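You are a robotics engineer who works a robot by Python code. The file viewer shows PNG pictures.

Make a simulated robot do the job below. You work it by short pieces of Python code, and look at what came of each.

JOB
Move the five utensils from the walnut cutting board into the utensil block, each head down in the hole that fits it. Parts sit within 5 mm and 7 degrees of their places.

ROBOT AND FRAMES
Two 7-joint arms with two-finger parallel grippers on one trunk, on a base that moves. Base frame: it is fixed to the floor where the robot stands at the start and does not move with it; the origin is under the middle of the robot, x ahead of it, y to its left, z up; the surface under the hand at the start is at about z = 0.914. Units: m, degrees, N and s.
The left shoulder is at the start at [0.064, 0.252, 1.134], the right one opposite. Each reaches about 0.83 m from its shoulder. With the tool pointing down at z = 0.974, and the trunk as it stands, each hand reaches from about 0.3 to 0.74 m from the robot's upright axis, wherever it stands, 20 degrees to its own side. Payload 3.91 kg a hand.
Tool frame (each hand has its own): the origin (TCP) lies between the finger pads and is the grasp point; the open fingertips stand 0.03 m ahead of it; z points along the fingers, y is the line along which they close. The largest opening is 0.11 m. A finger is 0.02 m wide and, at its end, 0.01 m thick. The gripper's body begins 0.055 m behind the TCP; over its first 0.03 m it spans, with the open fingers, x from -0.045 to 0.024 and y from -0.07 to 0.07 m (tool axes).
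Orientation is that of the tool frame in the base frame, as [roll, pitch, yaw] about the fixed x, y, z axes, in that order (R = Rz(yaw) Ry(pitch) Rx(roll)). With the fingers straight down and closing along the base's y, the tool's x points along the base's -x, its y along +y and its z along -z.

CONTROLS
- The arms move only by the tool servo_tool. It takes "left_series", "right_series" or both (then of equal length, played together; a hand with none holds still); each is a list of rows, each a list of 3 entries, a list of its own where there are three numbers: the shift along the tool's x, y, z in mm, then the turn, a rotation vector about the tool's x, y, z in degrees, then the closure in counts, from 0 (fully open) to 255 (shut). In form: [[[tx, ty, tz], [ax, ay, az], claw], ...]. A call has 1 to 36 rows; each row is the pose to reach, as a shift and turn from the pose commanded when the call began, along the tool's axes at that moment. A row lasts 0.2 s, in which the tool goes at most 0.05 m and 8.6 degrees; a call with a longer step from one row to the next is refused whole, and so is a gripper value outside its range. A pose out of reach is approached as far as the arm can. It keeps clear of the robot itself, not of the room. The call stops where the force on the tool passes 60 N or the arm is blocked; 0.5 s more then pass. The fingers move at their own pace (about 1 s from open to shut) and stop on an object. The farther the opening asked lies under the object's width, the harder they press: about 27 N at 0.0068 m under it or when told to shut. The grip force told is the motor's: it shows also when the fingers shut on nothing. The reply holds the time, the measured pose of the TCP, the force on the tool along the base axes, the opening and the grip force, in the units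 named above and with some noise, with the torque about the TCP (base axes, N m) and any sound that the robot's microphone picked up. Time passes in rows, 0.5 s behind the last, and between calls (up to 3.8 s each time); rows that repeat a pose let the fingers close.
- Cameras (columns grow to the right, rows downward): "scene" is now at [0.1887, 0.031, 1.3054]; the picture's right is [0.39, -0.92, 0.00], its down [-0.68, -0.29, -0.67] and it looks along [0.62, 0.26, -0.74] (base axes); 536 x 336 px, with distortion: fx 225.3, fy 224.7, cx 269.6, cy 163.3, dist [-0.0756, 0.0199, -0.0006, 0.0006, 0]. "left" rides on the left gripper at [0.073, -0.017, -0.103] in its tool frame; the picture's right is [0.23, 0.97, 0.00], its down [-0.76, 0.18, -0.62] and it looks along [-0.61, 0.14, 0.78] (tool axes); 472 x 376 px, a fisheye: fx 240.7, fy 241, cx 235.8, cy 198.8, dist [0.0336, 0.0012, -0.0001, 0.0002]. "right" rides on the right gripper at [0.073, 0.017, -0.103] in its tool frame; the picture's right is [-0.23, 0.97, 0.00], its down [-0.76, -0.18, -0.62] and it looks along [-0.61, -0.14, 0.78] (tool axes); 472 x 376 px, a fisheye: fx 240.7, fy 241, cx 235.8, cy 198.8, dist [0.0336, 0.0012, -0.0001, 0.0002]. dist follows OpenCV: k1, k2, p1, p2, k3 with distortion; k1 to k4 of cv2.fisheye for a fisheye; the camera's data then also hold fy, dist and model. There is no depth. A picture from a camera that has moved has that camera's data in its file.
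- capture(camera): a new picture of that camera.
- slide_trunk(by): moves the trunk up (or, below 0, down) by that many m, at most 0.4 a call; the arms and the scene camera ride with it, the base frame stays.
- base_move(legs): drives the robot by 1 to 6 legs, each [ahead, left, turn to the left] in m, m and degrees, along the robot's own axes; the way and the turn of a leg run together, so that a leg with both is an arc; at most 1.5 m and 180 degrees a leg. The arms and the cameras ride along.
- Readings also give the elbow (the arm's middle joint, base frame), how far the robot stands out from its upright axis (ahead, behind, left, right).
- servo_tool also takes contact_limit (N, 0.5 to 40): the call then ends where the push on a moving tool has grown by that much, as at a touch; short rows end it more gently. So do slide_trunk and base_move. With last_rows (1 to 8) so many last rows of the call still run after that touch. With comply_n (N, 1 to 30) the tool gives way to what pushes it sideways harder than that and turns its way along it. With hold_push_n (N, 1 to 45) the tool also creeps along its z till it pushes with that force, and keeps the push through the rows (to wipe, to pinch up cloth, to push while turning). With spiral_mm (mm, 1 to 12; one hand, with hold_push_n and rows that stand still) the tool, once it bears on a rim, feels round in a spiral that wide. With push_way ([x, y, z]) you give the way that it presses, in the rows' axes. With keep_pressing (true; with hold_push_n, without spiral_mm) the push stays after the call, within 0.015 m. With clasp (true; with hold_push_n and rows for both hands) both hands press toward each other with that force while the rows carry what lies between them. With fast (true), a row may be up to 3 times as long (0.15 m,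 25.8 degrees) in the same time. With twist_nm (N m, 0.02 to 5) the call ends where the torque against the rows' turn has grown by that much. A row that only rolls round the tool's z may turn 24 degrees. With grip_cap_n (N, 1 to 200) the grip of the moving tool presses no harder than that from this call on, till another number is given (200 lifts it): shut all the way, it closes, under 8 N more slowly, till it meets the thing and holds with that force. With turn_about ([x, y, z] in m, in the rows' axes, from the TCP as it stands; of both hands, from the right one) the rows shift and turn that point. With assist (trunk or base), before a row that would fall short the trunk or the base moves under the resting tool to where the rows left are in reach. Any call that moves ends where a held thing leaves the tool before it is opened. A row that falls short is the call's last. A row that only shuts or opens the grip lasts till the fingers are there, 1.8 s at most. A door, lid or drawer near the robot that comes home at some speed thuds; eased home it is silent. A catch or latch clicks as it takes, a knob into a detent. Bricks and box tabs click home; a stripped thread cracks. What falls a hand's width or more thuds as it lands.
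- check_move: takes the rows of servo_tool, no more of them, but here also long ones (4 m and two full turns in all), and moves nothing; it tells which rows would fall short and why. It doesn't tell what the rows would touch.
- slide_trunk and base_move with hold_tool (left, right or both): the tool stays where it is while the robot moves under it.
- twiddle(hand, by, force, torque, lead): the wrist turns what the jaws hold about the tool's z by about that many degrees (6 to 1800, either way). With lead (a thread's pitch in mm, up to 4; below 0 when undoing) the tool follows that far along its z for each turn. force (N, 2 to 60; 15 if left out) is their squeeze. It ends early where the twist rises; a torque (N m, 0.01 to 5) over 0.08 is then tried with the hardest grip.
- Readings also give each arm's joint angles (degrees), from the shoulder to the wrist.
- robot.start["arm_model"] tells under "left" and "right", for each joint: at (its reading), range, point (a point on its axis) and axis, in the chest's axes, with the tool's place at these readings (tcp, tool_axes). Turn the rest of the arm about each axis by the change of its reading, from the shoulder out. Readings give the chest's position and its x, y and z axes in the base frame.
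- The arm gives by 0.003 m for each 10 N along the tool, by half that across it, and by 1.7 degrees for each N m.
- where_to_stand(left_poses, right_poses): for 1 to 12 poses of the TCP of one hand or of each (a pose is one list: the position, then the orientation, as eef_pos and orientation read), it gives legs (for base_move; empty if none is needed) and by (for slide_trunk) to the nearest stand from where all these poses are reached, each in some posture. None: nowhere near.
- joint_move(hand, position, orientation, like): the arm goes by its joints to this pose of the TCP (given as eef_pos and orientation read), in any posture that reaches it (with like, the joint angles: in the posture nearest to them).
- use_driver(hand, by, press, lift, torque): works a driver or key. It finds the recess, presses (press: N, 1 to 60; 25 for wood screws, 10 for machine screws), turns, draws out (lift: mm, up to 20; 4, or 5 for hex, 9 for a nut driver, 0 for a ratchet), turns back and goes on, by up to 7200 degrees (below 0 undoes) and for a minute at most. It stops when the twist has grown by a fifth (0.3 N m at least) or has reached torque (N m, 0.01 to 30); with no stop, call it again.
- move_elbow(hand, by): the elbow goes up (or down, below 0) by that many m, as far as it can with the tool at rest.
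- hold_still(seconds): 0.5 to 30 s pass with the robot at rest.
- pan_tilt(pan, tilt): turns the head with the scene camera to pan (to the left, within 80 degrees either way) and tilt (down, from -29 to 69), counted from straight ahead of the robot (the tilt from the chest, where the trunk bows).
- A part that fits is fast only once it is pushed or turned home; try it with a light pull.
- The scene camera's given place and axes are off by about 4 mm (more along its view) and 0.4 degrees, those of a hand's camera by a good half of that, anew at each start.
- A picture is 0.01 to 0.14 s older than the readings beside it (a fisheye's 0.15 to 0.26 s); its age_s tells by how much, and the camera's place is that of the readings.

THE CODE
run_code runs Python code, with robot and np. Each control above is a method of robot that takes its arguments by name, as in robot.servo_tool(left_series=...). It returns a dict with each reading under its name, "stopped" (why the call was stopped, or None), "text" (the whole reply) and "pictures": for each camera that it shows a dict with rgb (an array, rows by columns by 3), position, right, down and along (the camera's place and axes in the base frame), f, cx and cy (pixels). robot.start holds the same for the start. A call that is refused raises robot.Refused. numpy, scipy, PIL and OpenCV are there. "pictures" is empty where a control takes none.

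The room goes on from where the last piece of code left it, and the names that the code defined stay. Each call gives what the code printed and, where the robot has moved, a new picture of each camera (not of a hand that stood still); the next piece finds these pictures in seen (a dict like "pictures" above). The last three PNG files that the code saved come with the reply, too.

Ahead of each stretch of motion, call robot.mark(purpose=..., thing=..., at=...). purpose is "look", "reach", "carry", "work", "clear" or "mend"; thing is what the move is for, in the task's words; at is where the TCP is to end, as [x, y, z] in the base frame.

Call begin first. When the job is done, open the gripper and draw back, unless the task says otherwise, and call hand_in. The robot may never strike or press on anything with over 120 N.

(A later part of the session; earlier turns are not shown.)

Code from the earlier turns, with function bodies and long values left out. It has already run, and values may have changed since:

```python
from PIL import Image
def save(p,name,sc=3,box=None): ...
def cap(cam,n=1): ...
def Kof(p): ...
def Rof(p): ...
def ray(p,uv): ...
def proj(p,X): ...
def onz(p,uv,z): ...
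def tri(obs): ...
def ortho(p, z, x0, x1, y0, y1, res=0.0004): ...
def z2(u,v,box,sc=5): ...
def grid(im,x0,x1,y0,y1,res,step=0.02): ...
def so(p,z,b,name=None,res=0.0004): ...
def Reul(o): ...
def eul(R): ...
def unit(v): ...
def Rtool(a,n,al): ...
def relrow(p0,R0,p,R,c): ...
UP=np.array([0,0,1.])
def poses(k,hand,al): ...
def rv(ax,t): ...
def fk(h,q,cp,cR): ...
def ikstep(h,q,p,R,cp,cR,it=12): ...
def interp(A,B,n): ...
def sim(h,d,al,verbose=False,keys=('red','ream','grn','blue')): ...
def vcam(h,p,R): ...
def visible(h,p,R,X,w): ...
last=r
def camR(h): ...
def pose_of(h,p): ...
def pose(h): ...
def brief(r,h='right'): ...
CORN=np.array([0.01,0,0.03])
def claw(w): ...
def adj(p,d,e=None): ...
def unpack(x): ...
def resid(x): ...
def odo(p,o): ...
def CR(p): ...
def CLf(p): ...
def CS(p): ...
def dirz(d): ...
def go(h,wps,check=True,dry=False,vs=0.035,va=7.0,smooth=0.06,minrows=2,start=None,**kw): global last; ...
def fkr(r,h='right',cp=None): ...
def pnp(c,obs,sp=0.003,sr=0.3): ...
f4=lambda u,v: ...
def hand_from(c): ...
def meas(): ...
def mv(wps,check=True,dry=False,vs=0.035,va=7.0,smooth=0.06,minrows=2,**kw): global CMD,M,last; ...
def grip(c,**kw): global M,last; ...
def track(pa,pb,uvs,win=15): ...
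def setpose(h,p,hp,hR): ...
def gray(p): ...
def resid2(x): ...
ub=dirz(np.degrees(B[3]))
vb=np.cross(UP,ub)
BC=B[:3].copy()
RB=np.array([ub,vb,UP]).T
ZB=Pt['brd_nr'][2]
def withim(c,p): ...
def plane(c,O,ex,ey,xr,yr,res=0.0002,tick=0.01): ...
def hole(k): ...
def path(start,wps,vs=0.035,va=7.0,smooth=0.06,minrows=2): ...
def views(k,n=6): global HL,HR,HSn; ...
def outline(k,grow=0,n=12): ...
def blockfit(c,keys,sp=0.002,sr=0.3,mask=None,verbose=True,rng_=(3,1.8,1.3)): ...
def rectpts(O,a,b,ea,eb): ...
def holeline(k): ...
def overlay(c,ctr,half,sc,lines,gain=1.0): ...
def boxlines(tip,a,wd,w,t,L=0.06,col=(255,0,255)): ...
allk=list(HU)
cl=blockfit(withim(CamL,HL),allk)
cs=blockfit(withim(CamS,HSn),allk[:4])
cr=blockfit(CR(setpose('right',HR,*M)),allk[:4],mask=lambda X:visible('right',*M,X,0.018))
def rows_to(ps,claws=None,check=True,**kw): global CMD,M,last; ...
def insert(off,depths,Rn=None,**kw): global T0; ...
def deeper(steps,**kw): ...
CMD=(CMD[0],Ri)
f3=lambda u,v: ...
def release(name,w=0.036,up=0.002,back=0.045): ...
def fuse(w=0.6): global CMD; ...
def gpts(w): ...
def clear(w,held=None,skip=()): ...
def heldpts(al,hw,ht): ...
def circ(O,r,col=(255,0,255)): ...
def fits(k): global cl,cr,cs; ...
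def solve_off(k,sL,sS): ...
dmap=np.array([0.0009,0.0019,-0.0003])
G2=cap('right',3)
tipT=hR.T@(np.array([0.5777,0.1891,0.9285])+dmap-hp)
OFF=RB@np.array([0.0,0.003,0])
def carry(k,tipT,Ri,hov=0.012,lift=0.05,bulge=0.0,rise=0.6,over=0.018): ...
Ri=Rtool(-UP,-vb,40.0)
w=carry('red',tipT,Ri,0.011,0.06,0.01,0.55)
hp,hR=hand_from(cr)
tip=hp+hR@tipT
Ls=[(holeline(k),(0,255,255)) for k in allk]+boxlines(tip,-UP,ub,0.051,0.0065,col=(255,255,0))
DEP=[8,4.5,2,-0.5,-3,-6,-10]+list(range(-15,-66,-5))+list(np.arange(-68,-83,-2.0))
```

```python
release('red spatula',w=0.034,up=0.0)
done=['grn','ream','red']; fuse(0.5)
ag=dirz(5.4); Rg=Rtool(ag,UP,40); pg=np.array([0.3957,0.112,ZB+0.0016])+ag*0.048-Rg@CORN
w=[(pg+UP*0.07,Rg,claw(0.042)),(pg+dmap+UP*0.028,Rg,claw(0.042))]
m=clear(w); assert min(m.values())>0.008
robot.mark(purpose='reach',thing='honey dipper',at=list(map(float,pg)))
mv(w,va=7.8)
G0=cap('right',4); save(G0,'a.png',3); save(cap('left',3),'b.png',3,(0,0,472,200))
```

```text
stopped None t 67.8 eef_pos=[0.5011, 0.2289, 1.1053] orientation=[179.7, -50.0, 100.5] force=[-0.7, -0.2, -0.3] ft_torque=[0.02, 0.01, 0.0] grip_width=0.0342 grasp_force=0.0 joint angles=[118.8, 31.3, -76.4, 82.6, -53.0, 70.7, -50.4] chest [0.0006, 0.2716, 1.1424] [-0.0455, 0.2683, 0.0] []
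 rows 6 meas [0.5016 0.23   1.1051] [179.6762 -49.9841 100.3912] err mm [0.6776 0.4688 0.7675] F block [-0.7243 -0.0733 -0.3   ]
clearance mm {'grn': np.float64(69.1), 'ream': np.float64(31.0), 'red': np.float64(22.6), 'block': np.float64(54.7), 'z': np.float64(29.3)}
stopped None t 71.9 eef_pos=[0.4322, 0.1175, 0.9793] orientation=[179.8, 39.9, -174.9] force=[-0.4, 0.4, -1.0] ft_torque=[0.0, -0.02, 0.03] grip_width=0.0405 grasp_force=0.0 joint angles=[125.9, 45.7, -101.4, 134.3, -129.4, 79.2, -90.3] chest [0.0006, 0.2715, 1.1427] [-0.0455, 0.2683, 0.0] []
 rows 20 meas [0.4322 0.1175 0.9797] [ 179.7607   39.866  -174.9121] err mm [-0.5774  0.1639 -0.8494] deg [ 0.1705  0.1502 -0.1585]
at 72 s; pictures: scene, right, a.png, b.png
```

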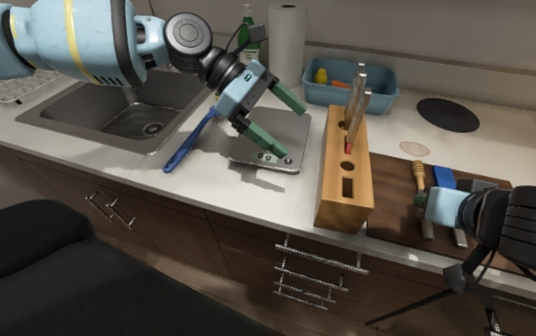

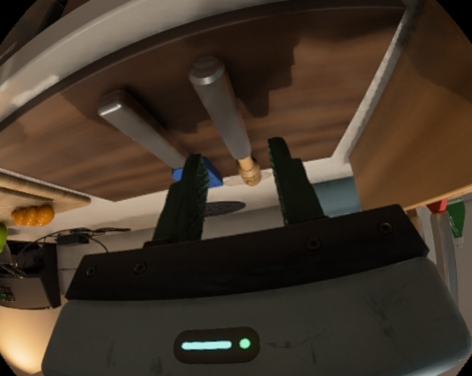

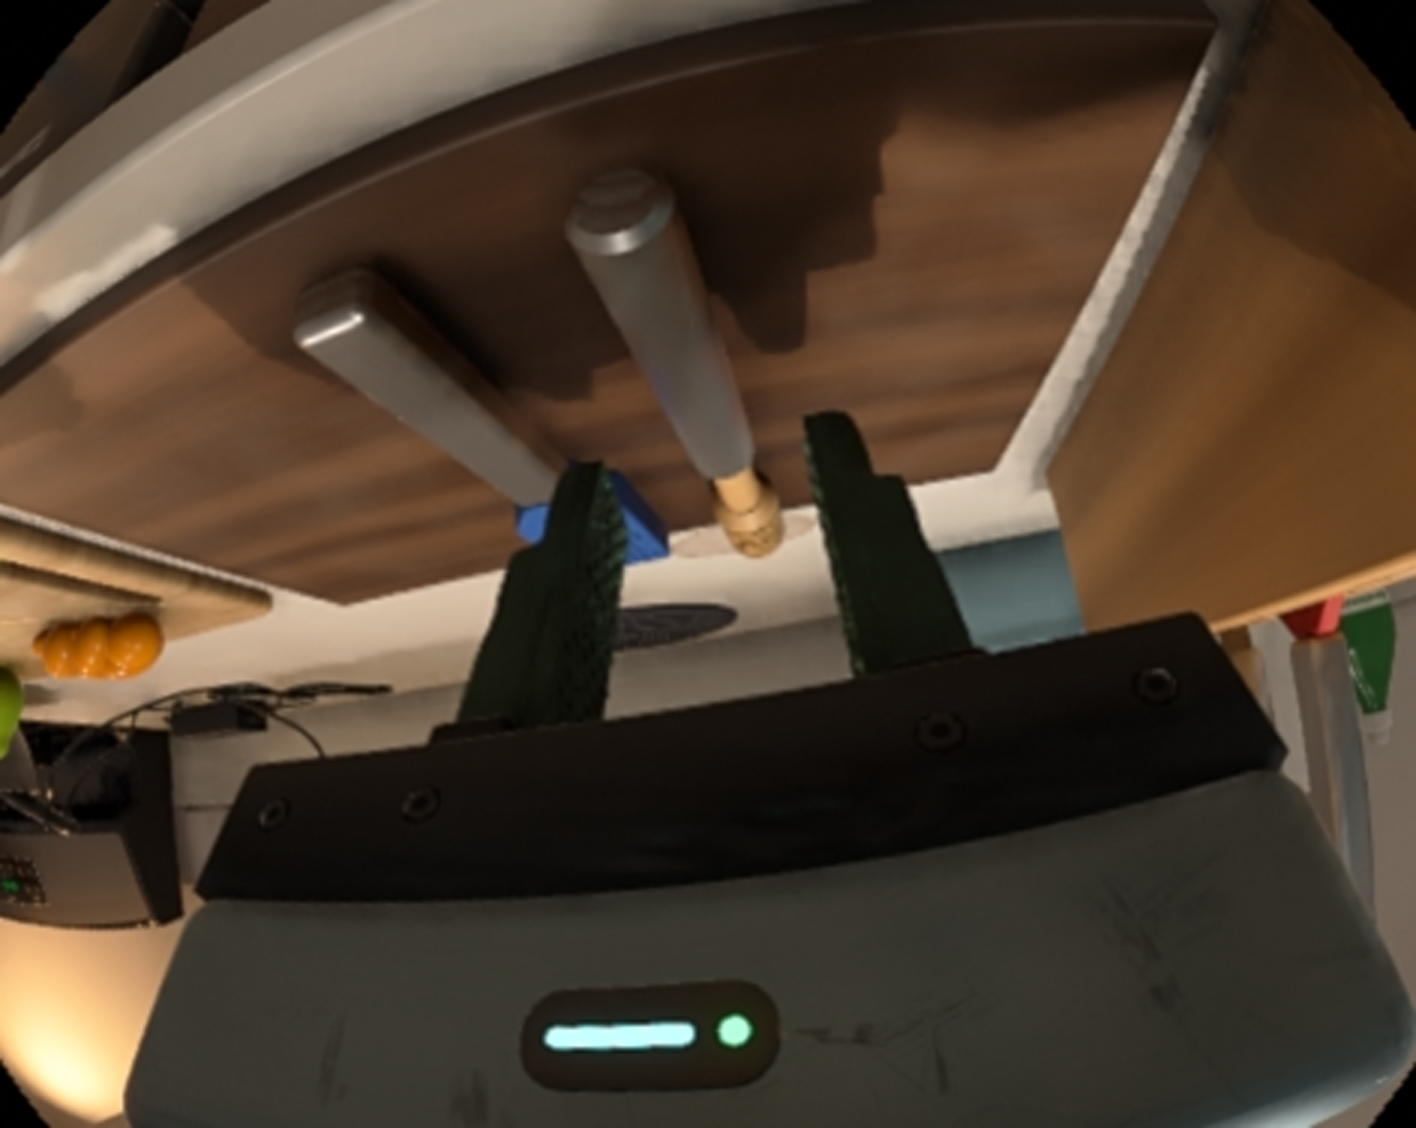

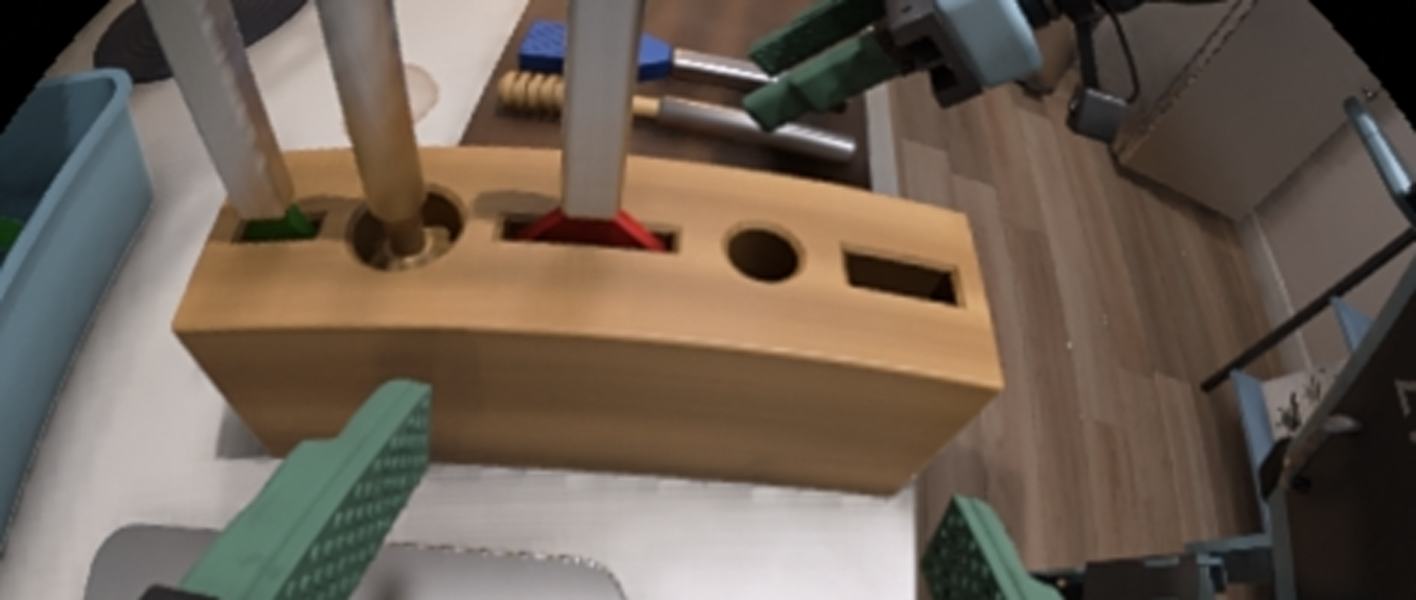

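```python
c_=CR(setpose('right',G0,*M)); e_=onz(c_,f3(619,206),0.9303)[0]; h_=onz(c_,f3(747,510),0.9325)[0]; print(e_,h_,np.degrees(np.arctan2(*(h_-e_)[1::-1])))
fuse(0.7)
pg=np.array([e_[0],e_[1],ZB+0.0014])+ag*0.048-Rg@CORN; print(pg)
mv([(pg,Rg,claw(0.042))],vs=0.008,contact_limit=5)
G1=cap('right',3); save(G1,'a.png',4,(120,0,400,250)); save(cap('left',3),'b.png',6,(150,0,350,100))
```

```text
[0.3956 0.1135 0.9303] [0.548  0.1277 0.9325] 5.331478256231207
[0.4318 0.1169 0.9526]
stopped None t 73.6 eef_pos=[0.4323, 0.1164, 0.9534] orientation=[179.8, 39.9, -174.8] force=[-0.7, -0.4, 1.8] ft_torque=[-0.03, 0.01, -0.04] grip_width=0.0405 grasp_force=0.1 joint angles=[122.5, 45.4, -103.4, 134.0, -134.4, 78.4, -88.9] chest [0.0004, 0.2716, 1.1428] [-0.0455, 0.2683, 0.0] []
 rows 7 meas [0.432  0.1166 0.9535] [ 179.7592   39.8784 -174.9121] err mm [ 0.1446 -0.3106  0.8671] deg [ 0.1728  0.138  -0.1575]
at 74 s; pictures: scene, right, a.png, b.png
```

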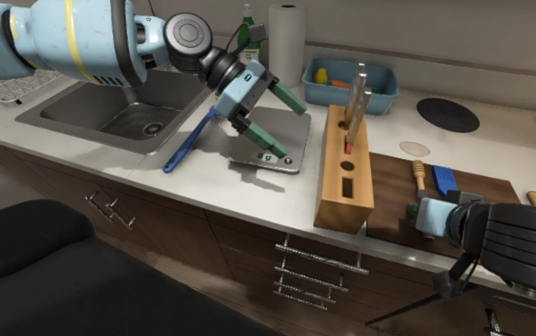

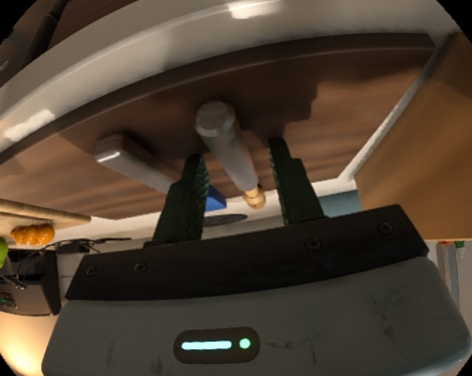

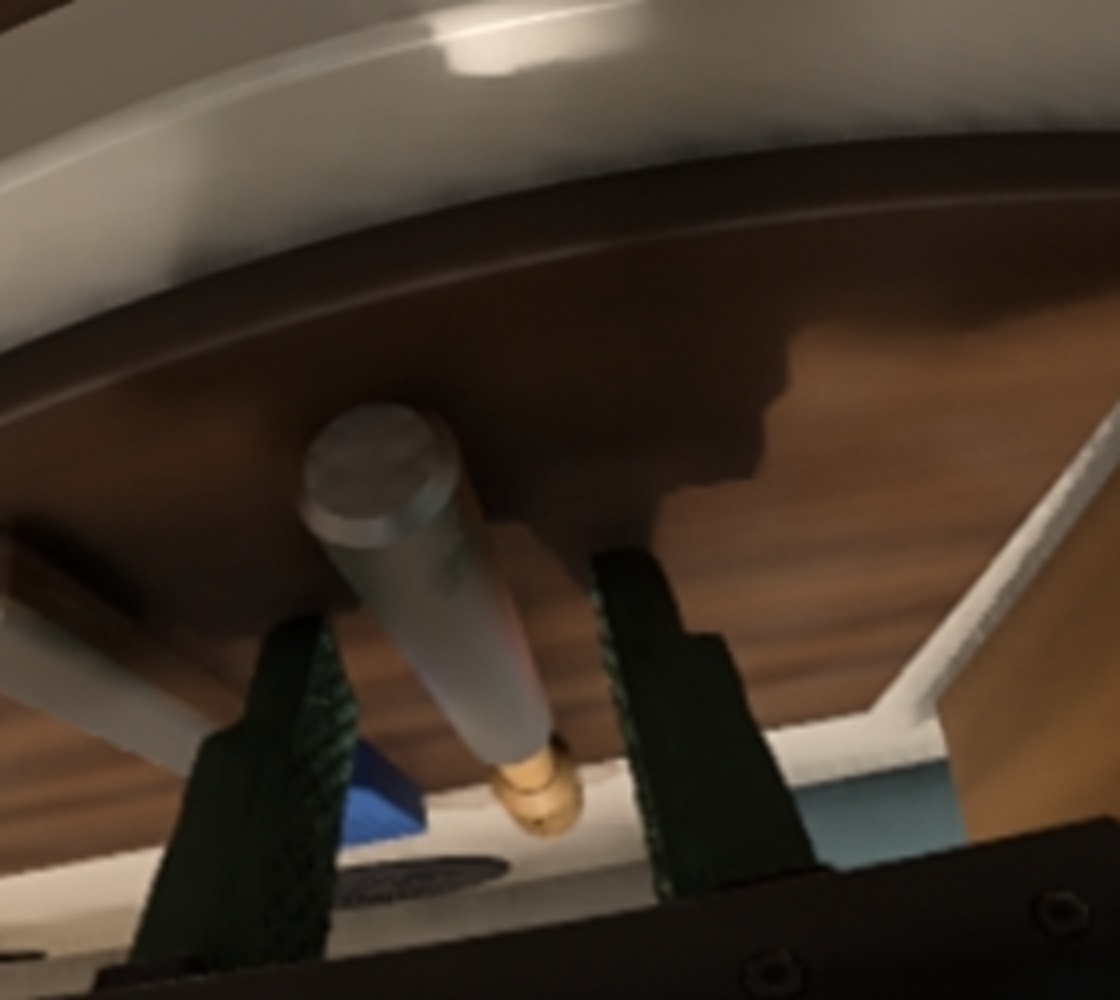

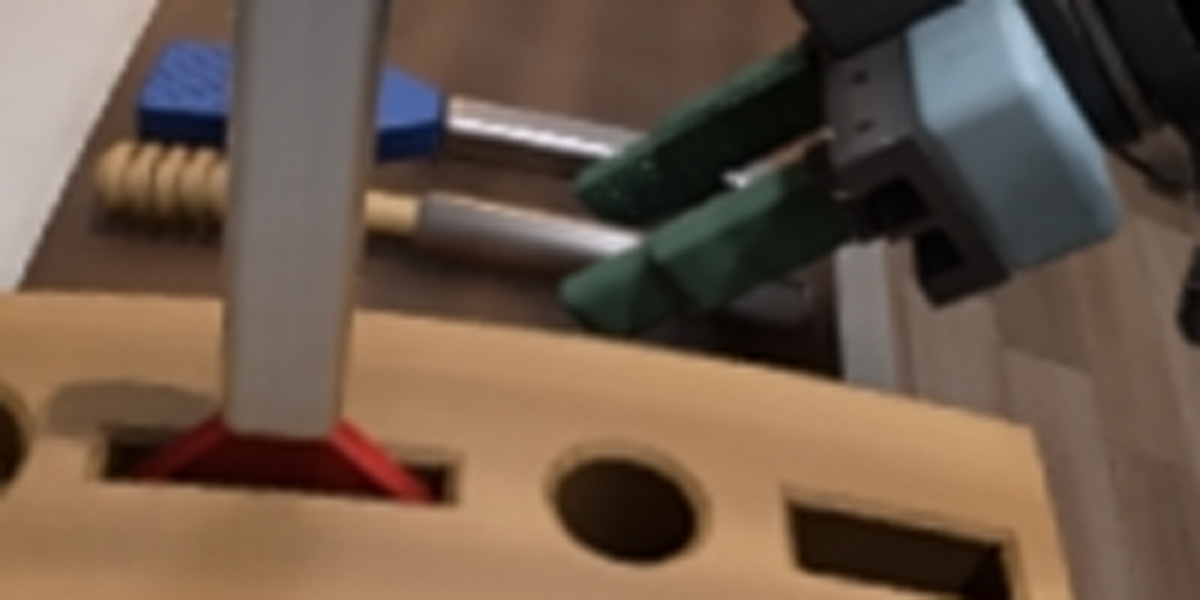

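```python
grip(255); fuse(0.5); G2=cap('right',3)
hp,hR=M
tipT=hR.T@(np.array([0.5828,0.131,0.933])-hp); print(tipT); tipT[1]=0.0003
OFF=RB@np.array([-0.001,0.0034,0])
Ri=Rtool(-UP,-vb,39.1); w=carry('hon',tipT,Ri,0.010,0.05,0.005,0.55)
m=clear(w,heldpts(39.1,0.011,0.011))
assert m['red']>0.012 and 0.012<last['right_grip_width']<0.02
robot.mark(purpose='carry',thing='honey dipper',at=list(map(float,w[-1][0]-UP*0.084)))
mv(w,va=7.5)
views('hon'); fits('hon')
```

```text
stopped None t 74.4 eef_pos=[0.4313, 0.1167, 0.9528] orientation=[-179.9, 40.0, -174.8] force=[0.4, -1.0, 3.0] ft_torque=[-0.04, -0.02, -0.02] grip_width=0.0163 grasp_force=26.6 joint angles=[122.5, 45.4, -103.4, 134.1, -134.5, 78.6, -88.8] chest [0.0003, 0.2715, 1.1427] [-0.0455, 0.2683, 0.0] []
[-0.1034  0.0007  0.113 ]
clearance mm {'grn': np.float64(117.4), 'ream': np.float64(77.8), 'red': np.float64(24.4), 'block': np.float64(10.0), 'z': np.float64(2.3)}
stopped None t 78.8 eef_pos=[0.4396, 0.2627, 1.168] orientation=[179.5, -50.6, 100.8] force=[-0.1, 0.1, -0.6] ft_torque=[-0.01, -0.01, 0.01] grip_width=0.0163 grasp_force=26.9 joint angles=[126.5, 31.9, -76.8, 93.4, -50.4, 66.1, -38.4] chest [-0.0003, 0.2728, 1.1436] [-0.0455, 0.2683, 0.0] []
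 rows 21 meas [0.4393 0.2634 1.1676] [179.5657 -50.6797 100.7688] err mm [-0.4916  0.9591 -0.1382] deg [-0.1667 -0.31    0.2648]
crop origin 209 13 scale 8
crop origin 327 129 scale 16
blockfit mm [0.3427 0.4522 0.4312] deg [-0.0926 -0.0137  0.0259] n 86 rms 0.25
blockfit mm [-0.1211 -0.2082  0.2211] deg [-0.033  -0.0015  0.0184] n 93 rms 0.17
blockfit mm [ 0.6389 -2.2444 -0.7548] deg [-0.2381 -0.0872  0.0106] n 11 rms 0.32
tip by right cam [-0.2574  0.345   8.7827]
by readings [-0.6879  3.855   9.7802]
sL=-u+0.28v  sS=-v-0.26u [-0.0461 -0.1633 -0.1708] [ 0.2821 -0.0743 -0.2916]
at 79 s; pictures: scene, right, a.png, c.png, b.png
```

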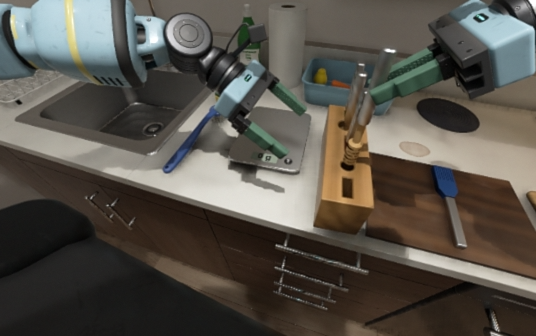

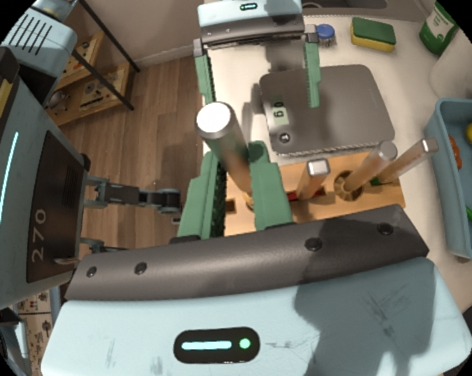

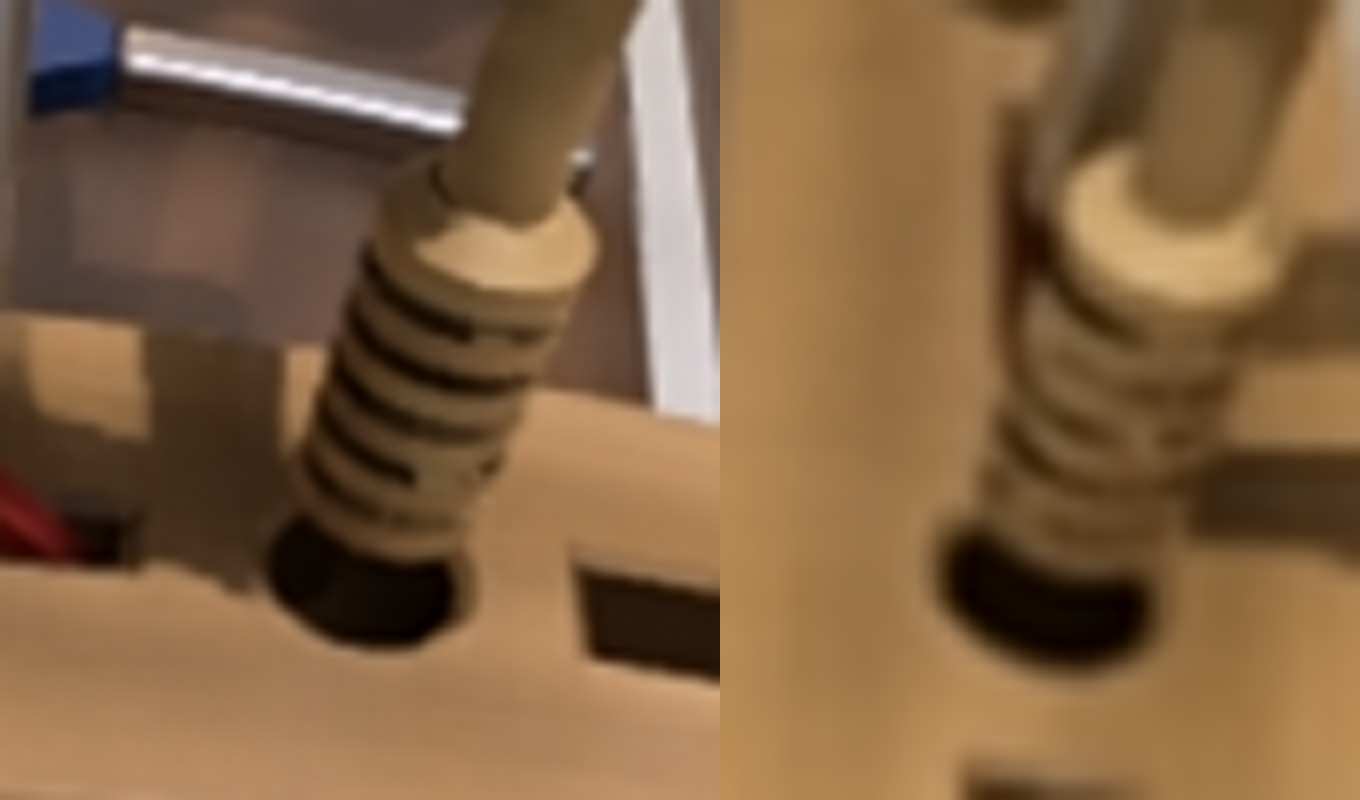

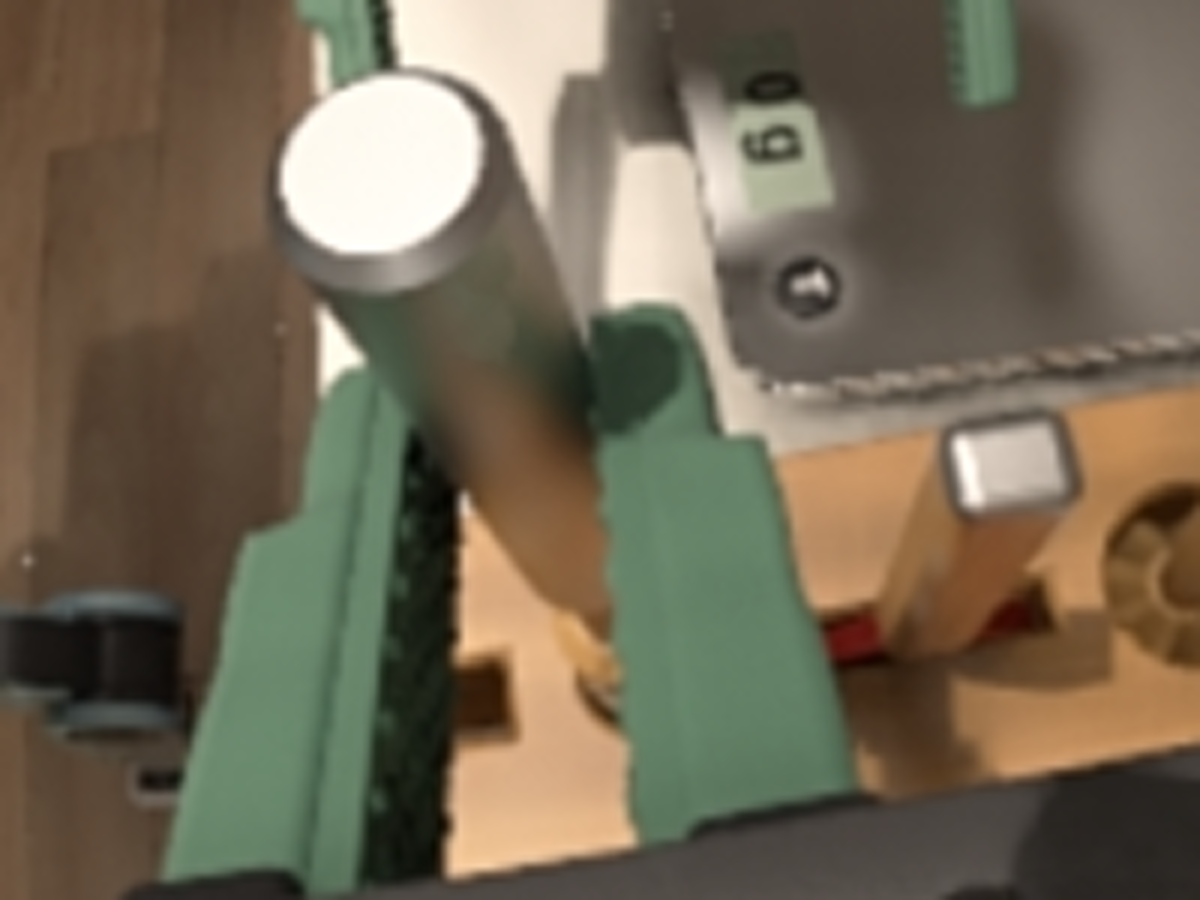

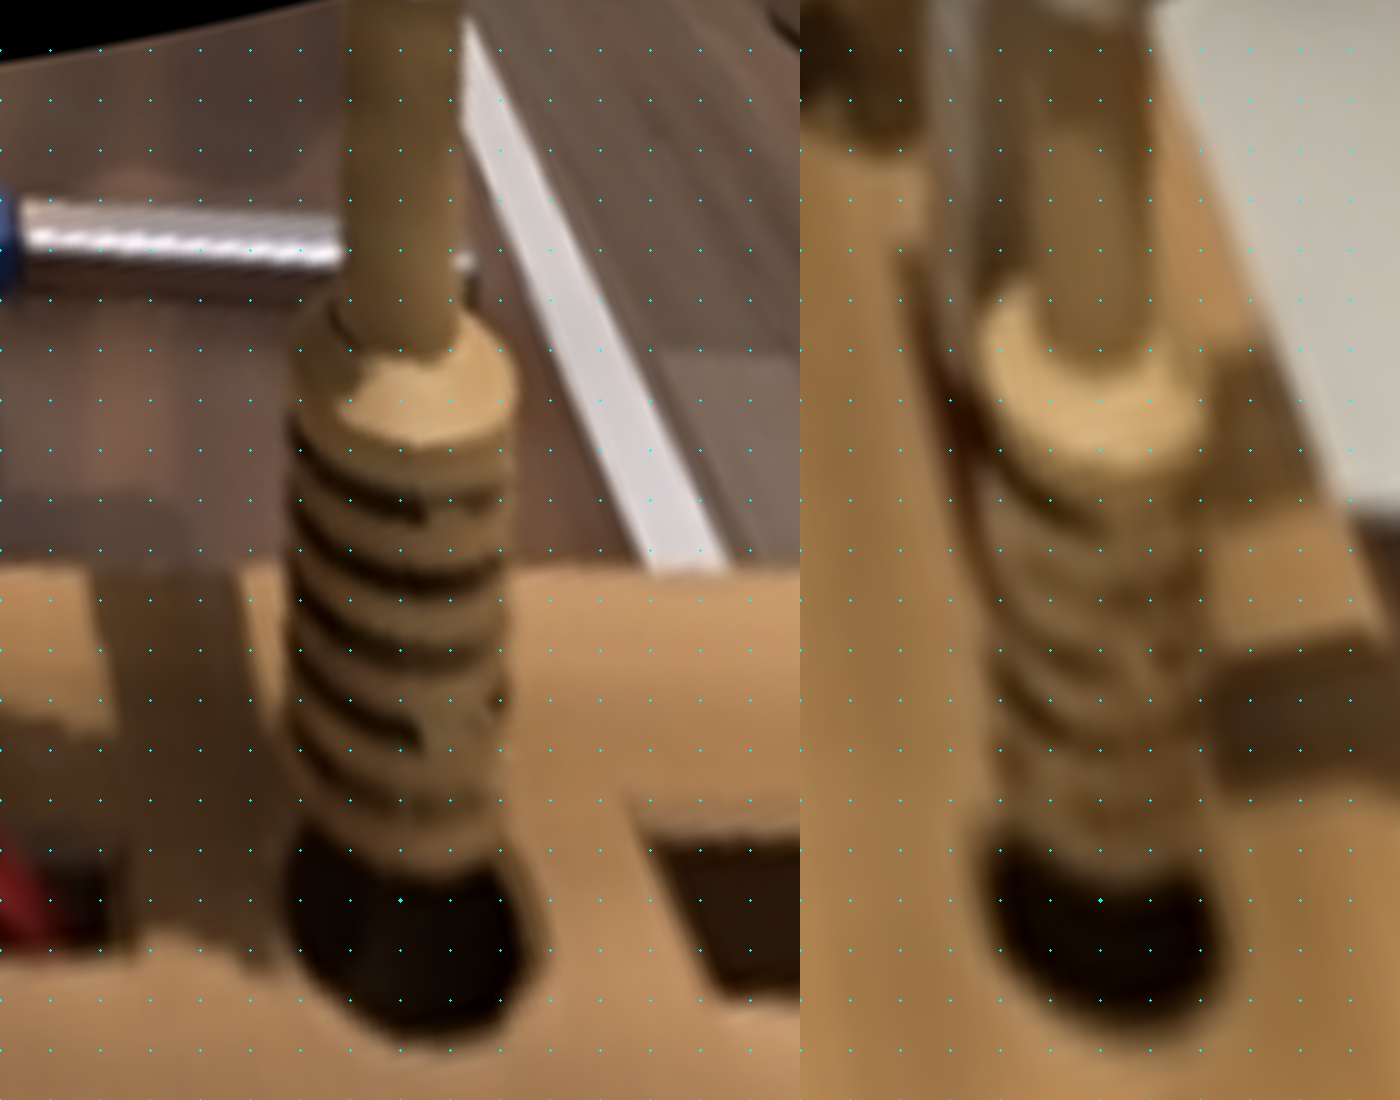

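```python
insert((0.6,0.3,9),[5.5]+DEP[2:],contact_limit=5)
views('hon',3)
```

```text
stopped stopped in row 24 (right hand): the force on the tool changed by as much as was asked; the commanded pose now lies on the row's line, as far along as the tool got t 84.1 eef_pos=[0.4388, 0.2616, 1.0848] orientation=[179.4, -50.6, 100.9] force=[-0.8, 0.6, 0.8] ft_torque=[0.05, -0.05, -0.02] grip_width=0.0163 grasp_force=26.7 joint angles=[118.1, 34.4, -79.5, 98.8, -56.2, 60.0, -41.4] chest [-0.0004, 0.2727, 1.1435] [-0.0455, 0.2683, 0.0] []
 rows 25 meas [0.4386 0.2626 1.0849] [179.5164 -50.6905 100.7948] err mm [-0.5986  0.558   8.1397] F block [-0.6815  0.7318  0.8   ]
tip [  0.2229   0.1082 -73.9372]
crop origin 209 13 scale 8
crop origin 327 129 scale 16
at 84 s; pictures: scene, right, a.png, b.png, c.png
```

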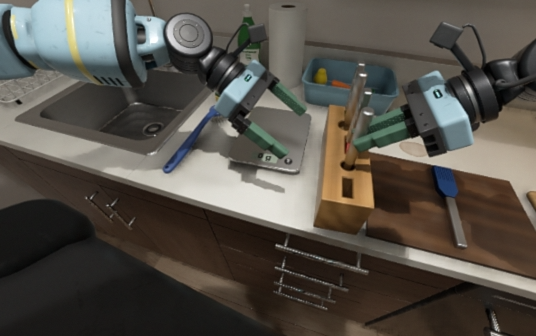

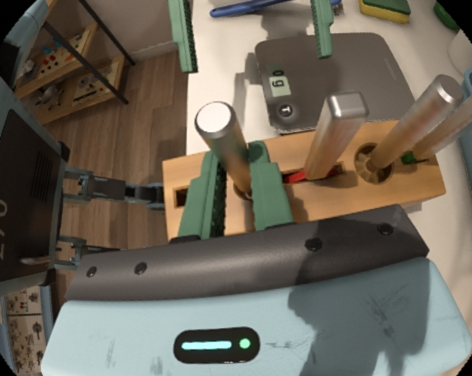

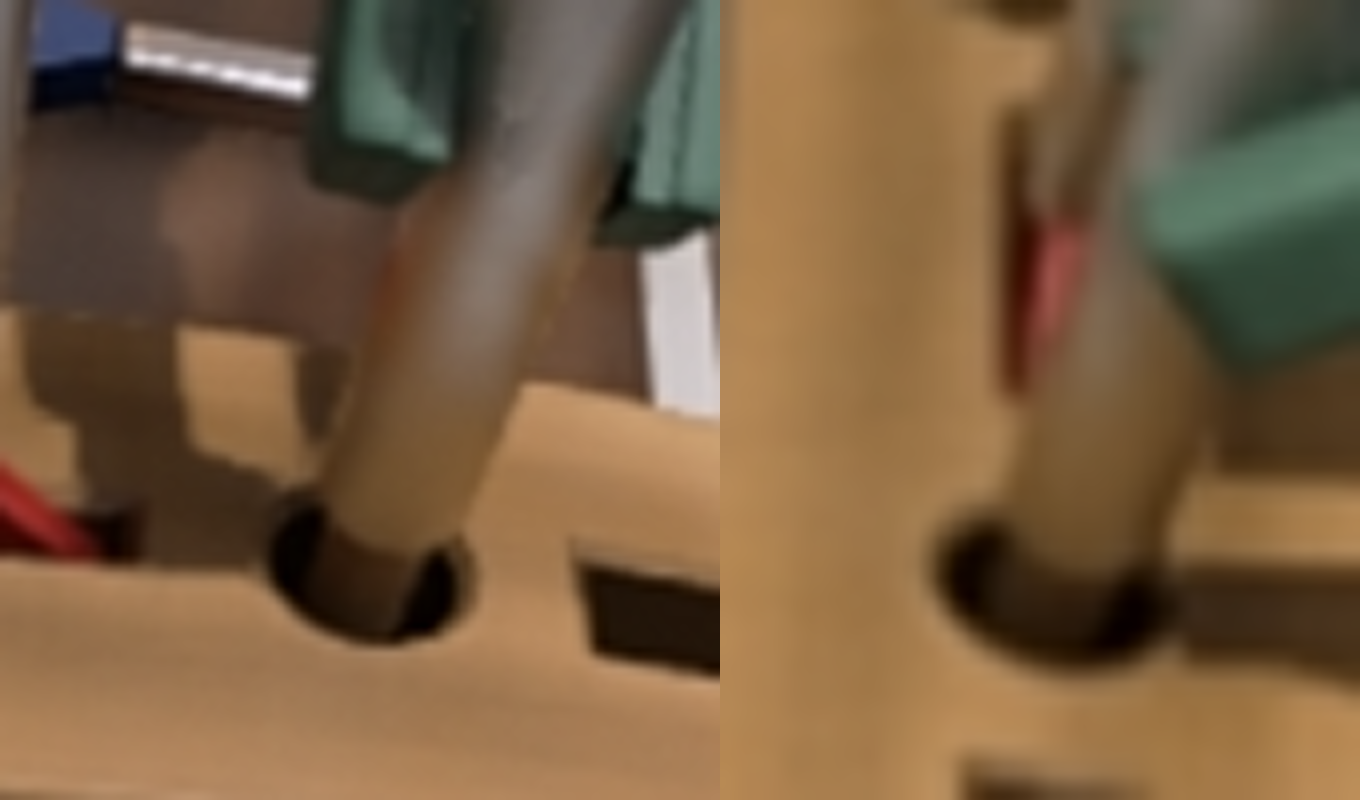

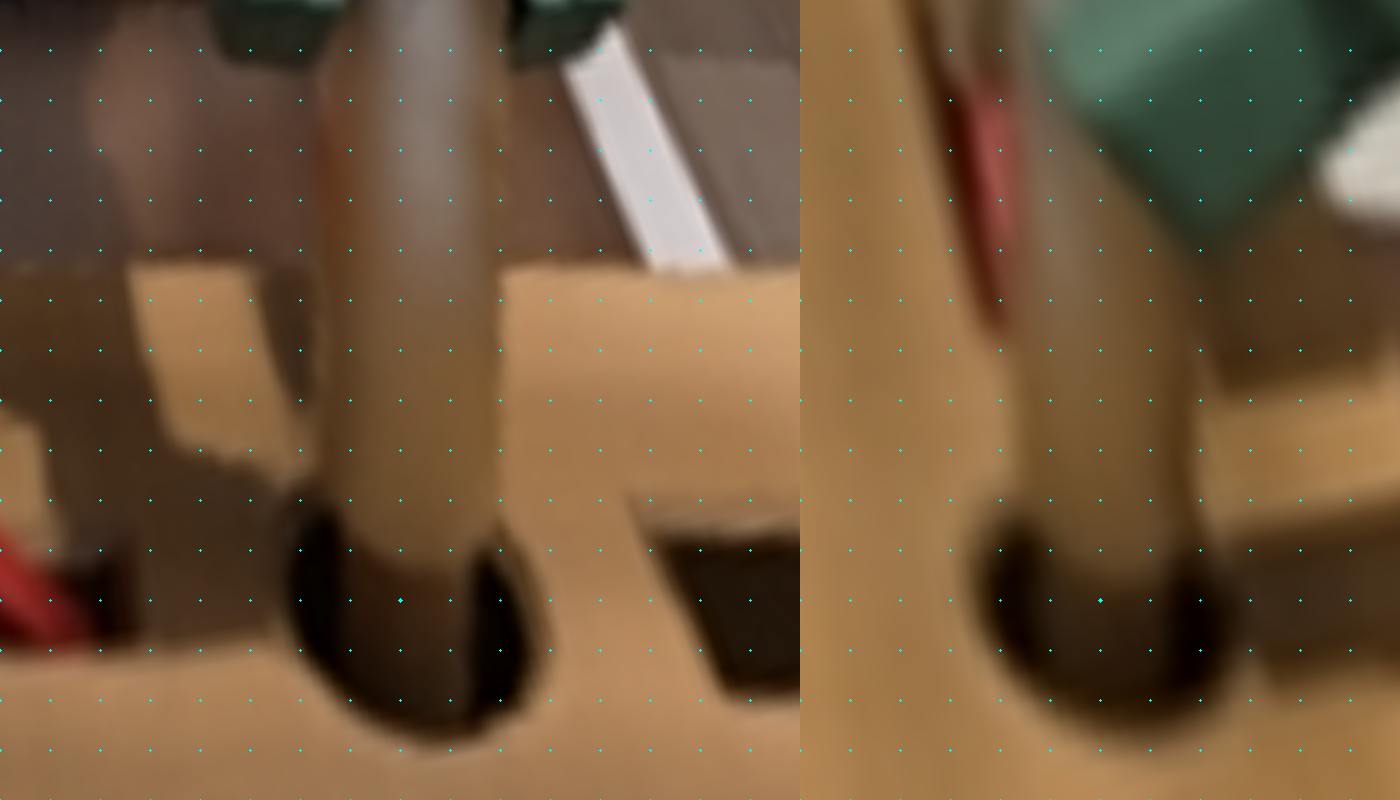

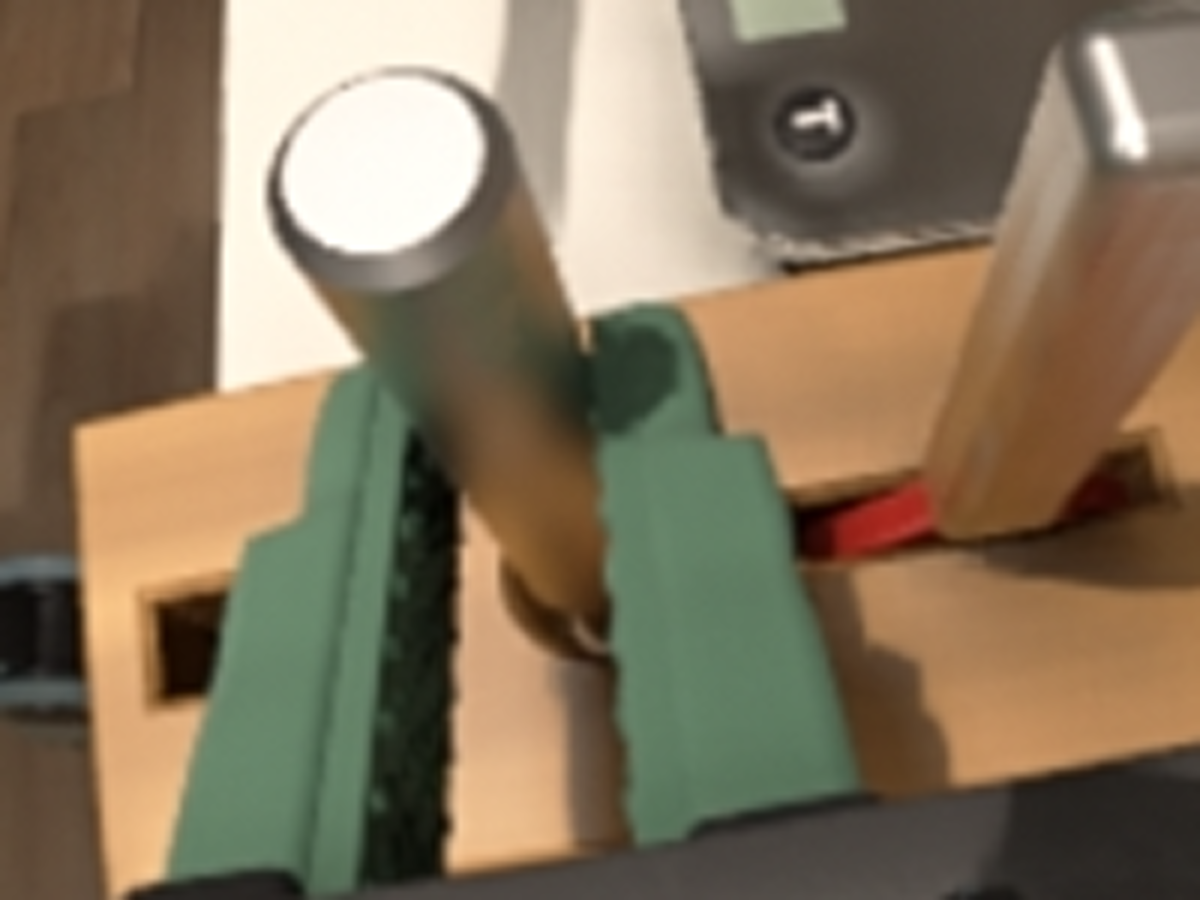

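```python
release('honey dipper',w=0.034,up=0.0)
done=['grn','ream','red','hon']; fuse(0.5)
ag=dirz(5.55); Rg=Rtool(ag,UP,40); pg=np.array([0.4026,0.0589,ZB+0.0024])+ag*0.045-Rg@CORN
w=[(pg+UP*0.07,Rg,claw(0.044)),(pg+dmap*0.6+UP*0.028,Rg,claw(0.044))]
m=clear(w); assert min(m.values())>0.008
robot.mark(purpose='reach',thing='blue brush',at=list(map(float,pg)))
mv(w,va=7.8)
G0=cap('right',4); G0l=cap('left',4); G0s=cap('scene',4); save(G0,'a.png',3); save(G0l,'b.png',3,(0,0,472,200))
```

```text
stopped None t 86.0 eef_pos=[0.4462, 0.2222, 1.1025] orientation=[-179.7, -50.5, 100.2] force=[-0.1, -0.6, 0.0] ft_torque=[0.01, 0.02, 0.0] grip_width=0.0344 grasp_force=0.0 joint angles=[118.6, 38.6, -76.9, 97.7, -53.0, 65.4, -44.1] chest [-0.0003, 0.2726, 1.1436] [-0.0455, 0.2683, 0.0] []
 rows 6 meas [0.4456 0.2228 1.1034] [-179.6902  -50.613   100.1764] err mm [-0.1806  0.4457 -0.3543] F block [-0.2043 -0.5729  0.    ]
clearance mm {'grn': np.float64(122.7), 'ream': np.float64(79.8), 'red': np.float64(27.7), 'hon': np.float64(20.0), 'block': np.float64(62.9), 'z': np.float64(30.2)}
stopped None t 90.4 eef_pos=[0.4349, 0.0604, 0.9804] orientation=[179.5, 40.0, -175.3] force=[0.4, 0.3, 0.0] ft_torque=[0.0, -0.01, -0.01] grip_width=0.0435 grasp_force=0.2 joint angles=[122.2, 57.3, -97.2, 135.8, -129.4, 75.9, -100.1] chest [0.0009, 0.2705, 1.1432] [-0.0455, 0.2683, 0.0] []
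 rows 20 meas [0.4358 0.0614 0.9813] [ 179.3853   39.9998 -175.268 ] err mm [-0.5553 -1.836  -0.1862] deg [ 0.4689  0.0424 -0.4229]
at 90 s; pictures: scene, right, a.png, b.png
```

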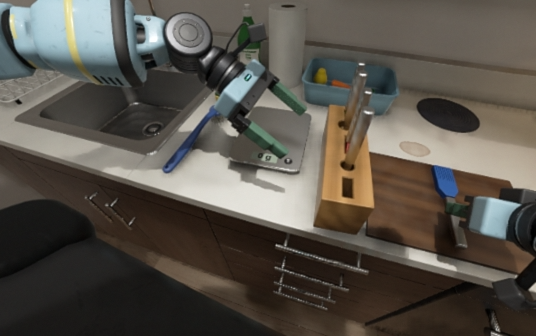

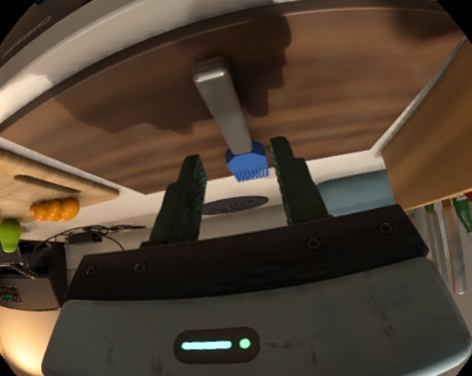

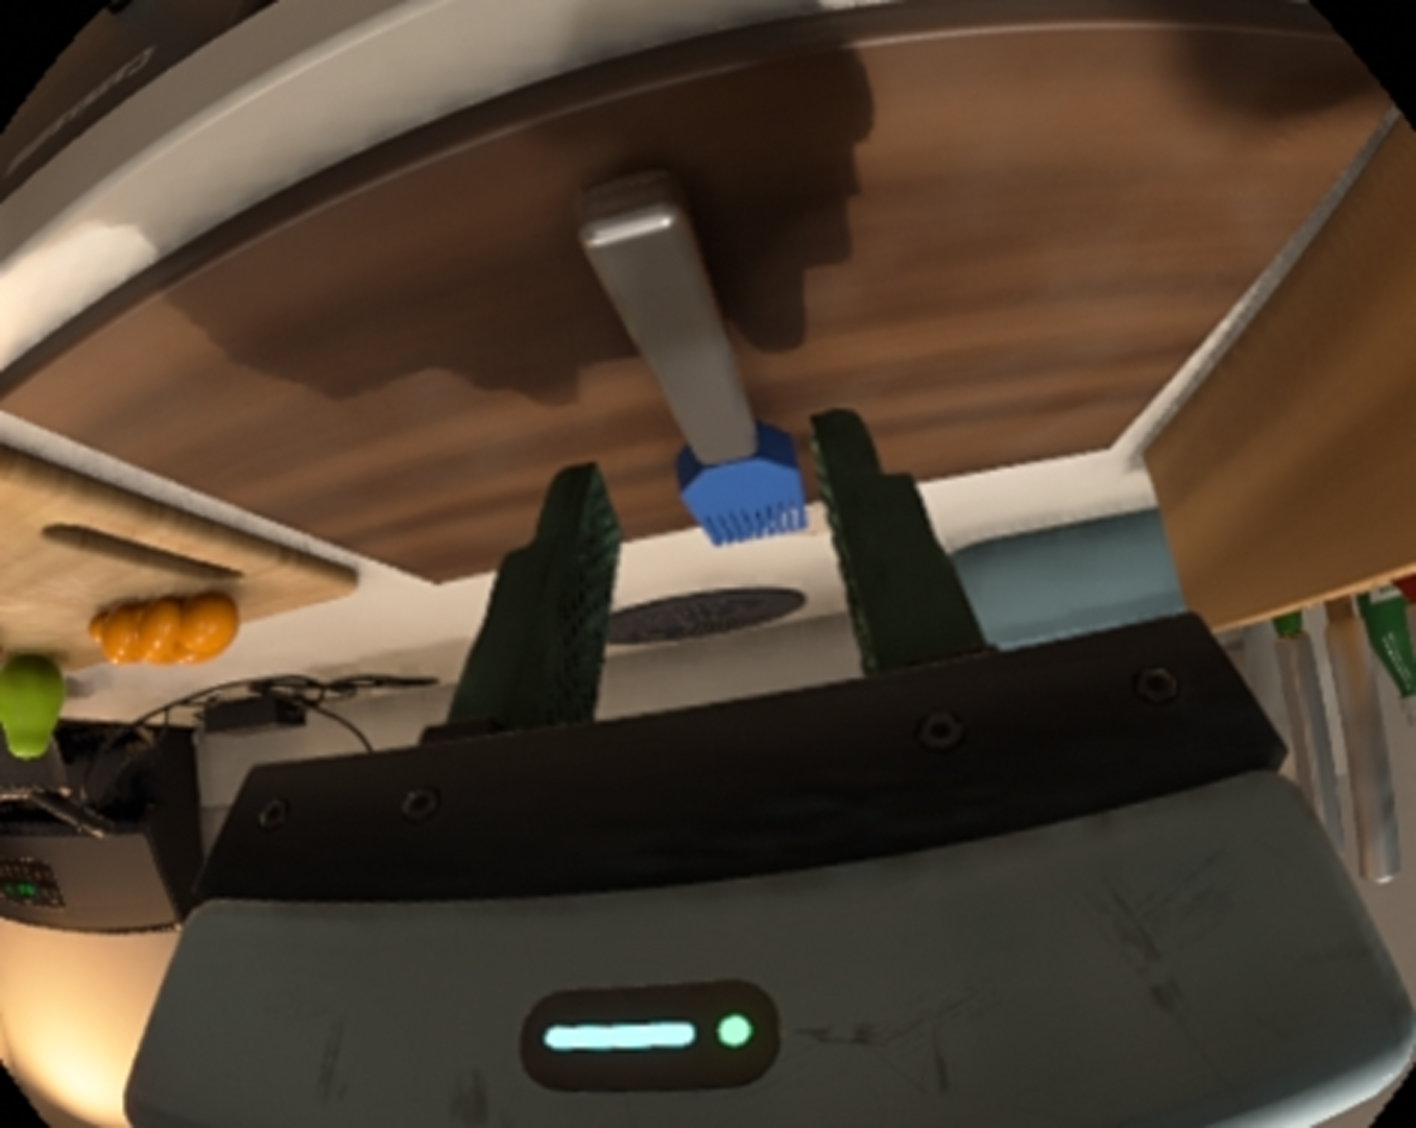

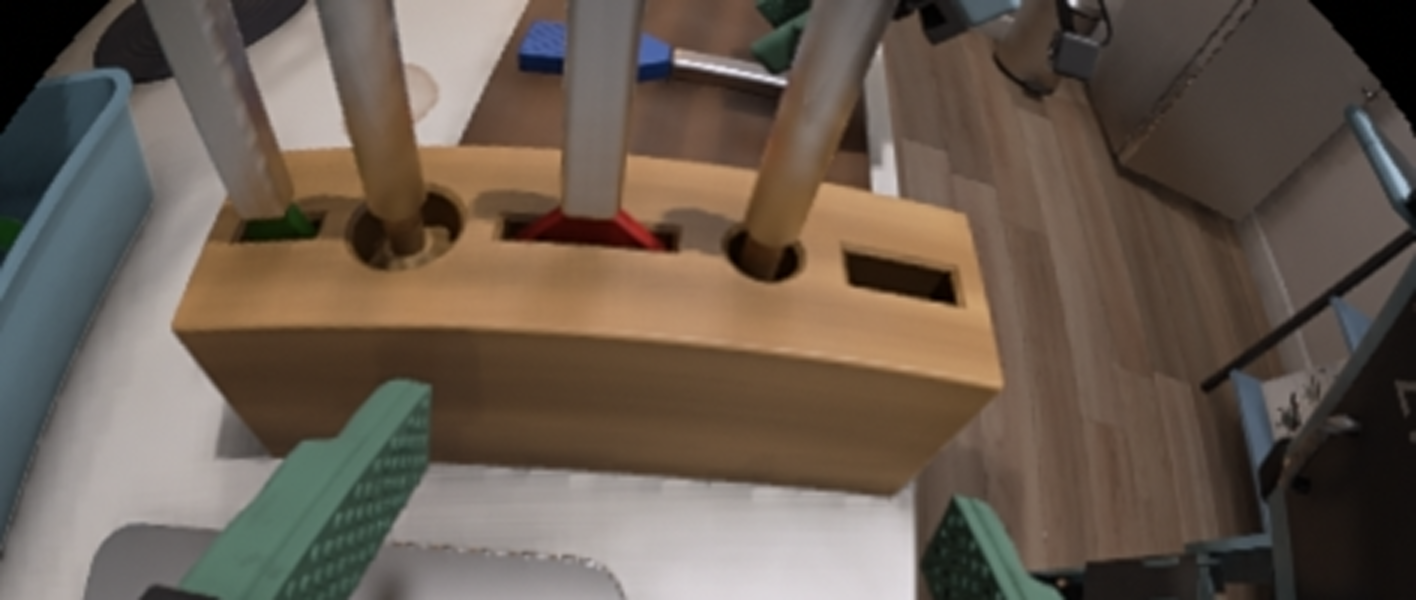

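```python
c_=CR(setpose('right',G0,*M)); e_=onz(c_,f3(631,230),0.9345)[0]; h_=onz(c_,f3(761,536),0.9362)[0]; yaw=np.degrees(np.arctan2(*(h_-e_)[1::-1])); print(e_,h_,yaw)
assert abs(yaw-5.5)<1 and abs(e_[1]-0.06)<0.003
fuse(0.7); ag=dirz((yaw+5.55)/2); Rg=Rtool(ag,UP,40)
pg=np.array([e_[0],e_[1],ZB+0.0024])+ag*0.045-Rg@CORN; print(pg)
mv([(pg,Rg,claw(0.044))],vs=0.008,contact_limit=5)
G1=cap('right',3); save(G1,'a.png',4,(120,0,400,250))
```

```text
[0.4024 0.0588 0.9345] [0.5805 0.0758 0.9362] 5.46235970141427
[0.4356 0.062  0.9536]
stopped None t 92.1 eef_pos=[0.4363, 0.0627, 0.9533] orientation=[-179.9, 40.0, -174.3] force=[0.0, 0.7, 0.6] ft_torque=[0.03, -0.07, 0.0] grip_width=0.0435 grasp_force=0.1 joint angles=[118.4, 56.9, -99.1, 135.5, -135.0, 74.6, -99.0] chest [0.0008, 0.2705, 1.1432] [-0.0455, 0.2683, 0.0] []
 rows 7 meas [0.4362 0.0624 0.9538] [-179.9495   40.0829 -174.3527] err mm [0.6464 0.3831 0.1181] deg [-0.0304 -0.0862  0.1087]
at 92 s; pictures: scene, right, a.png
```

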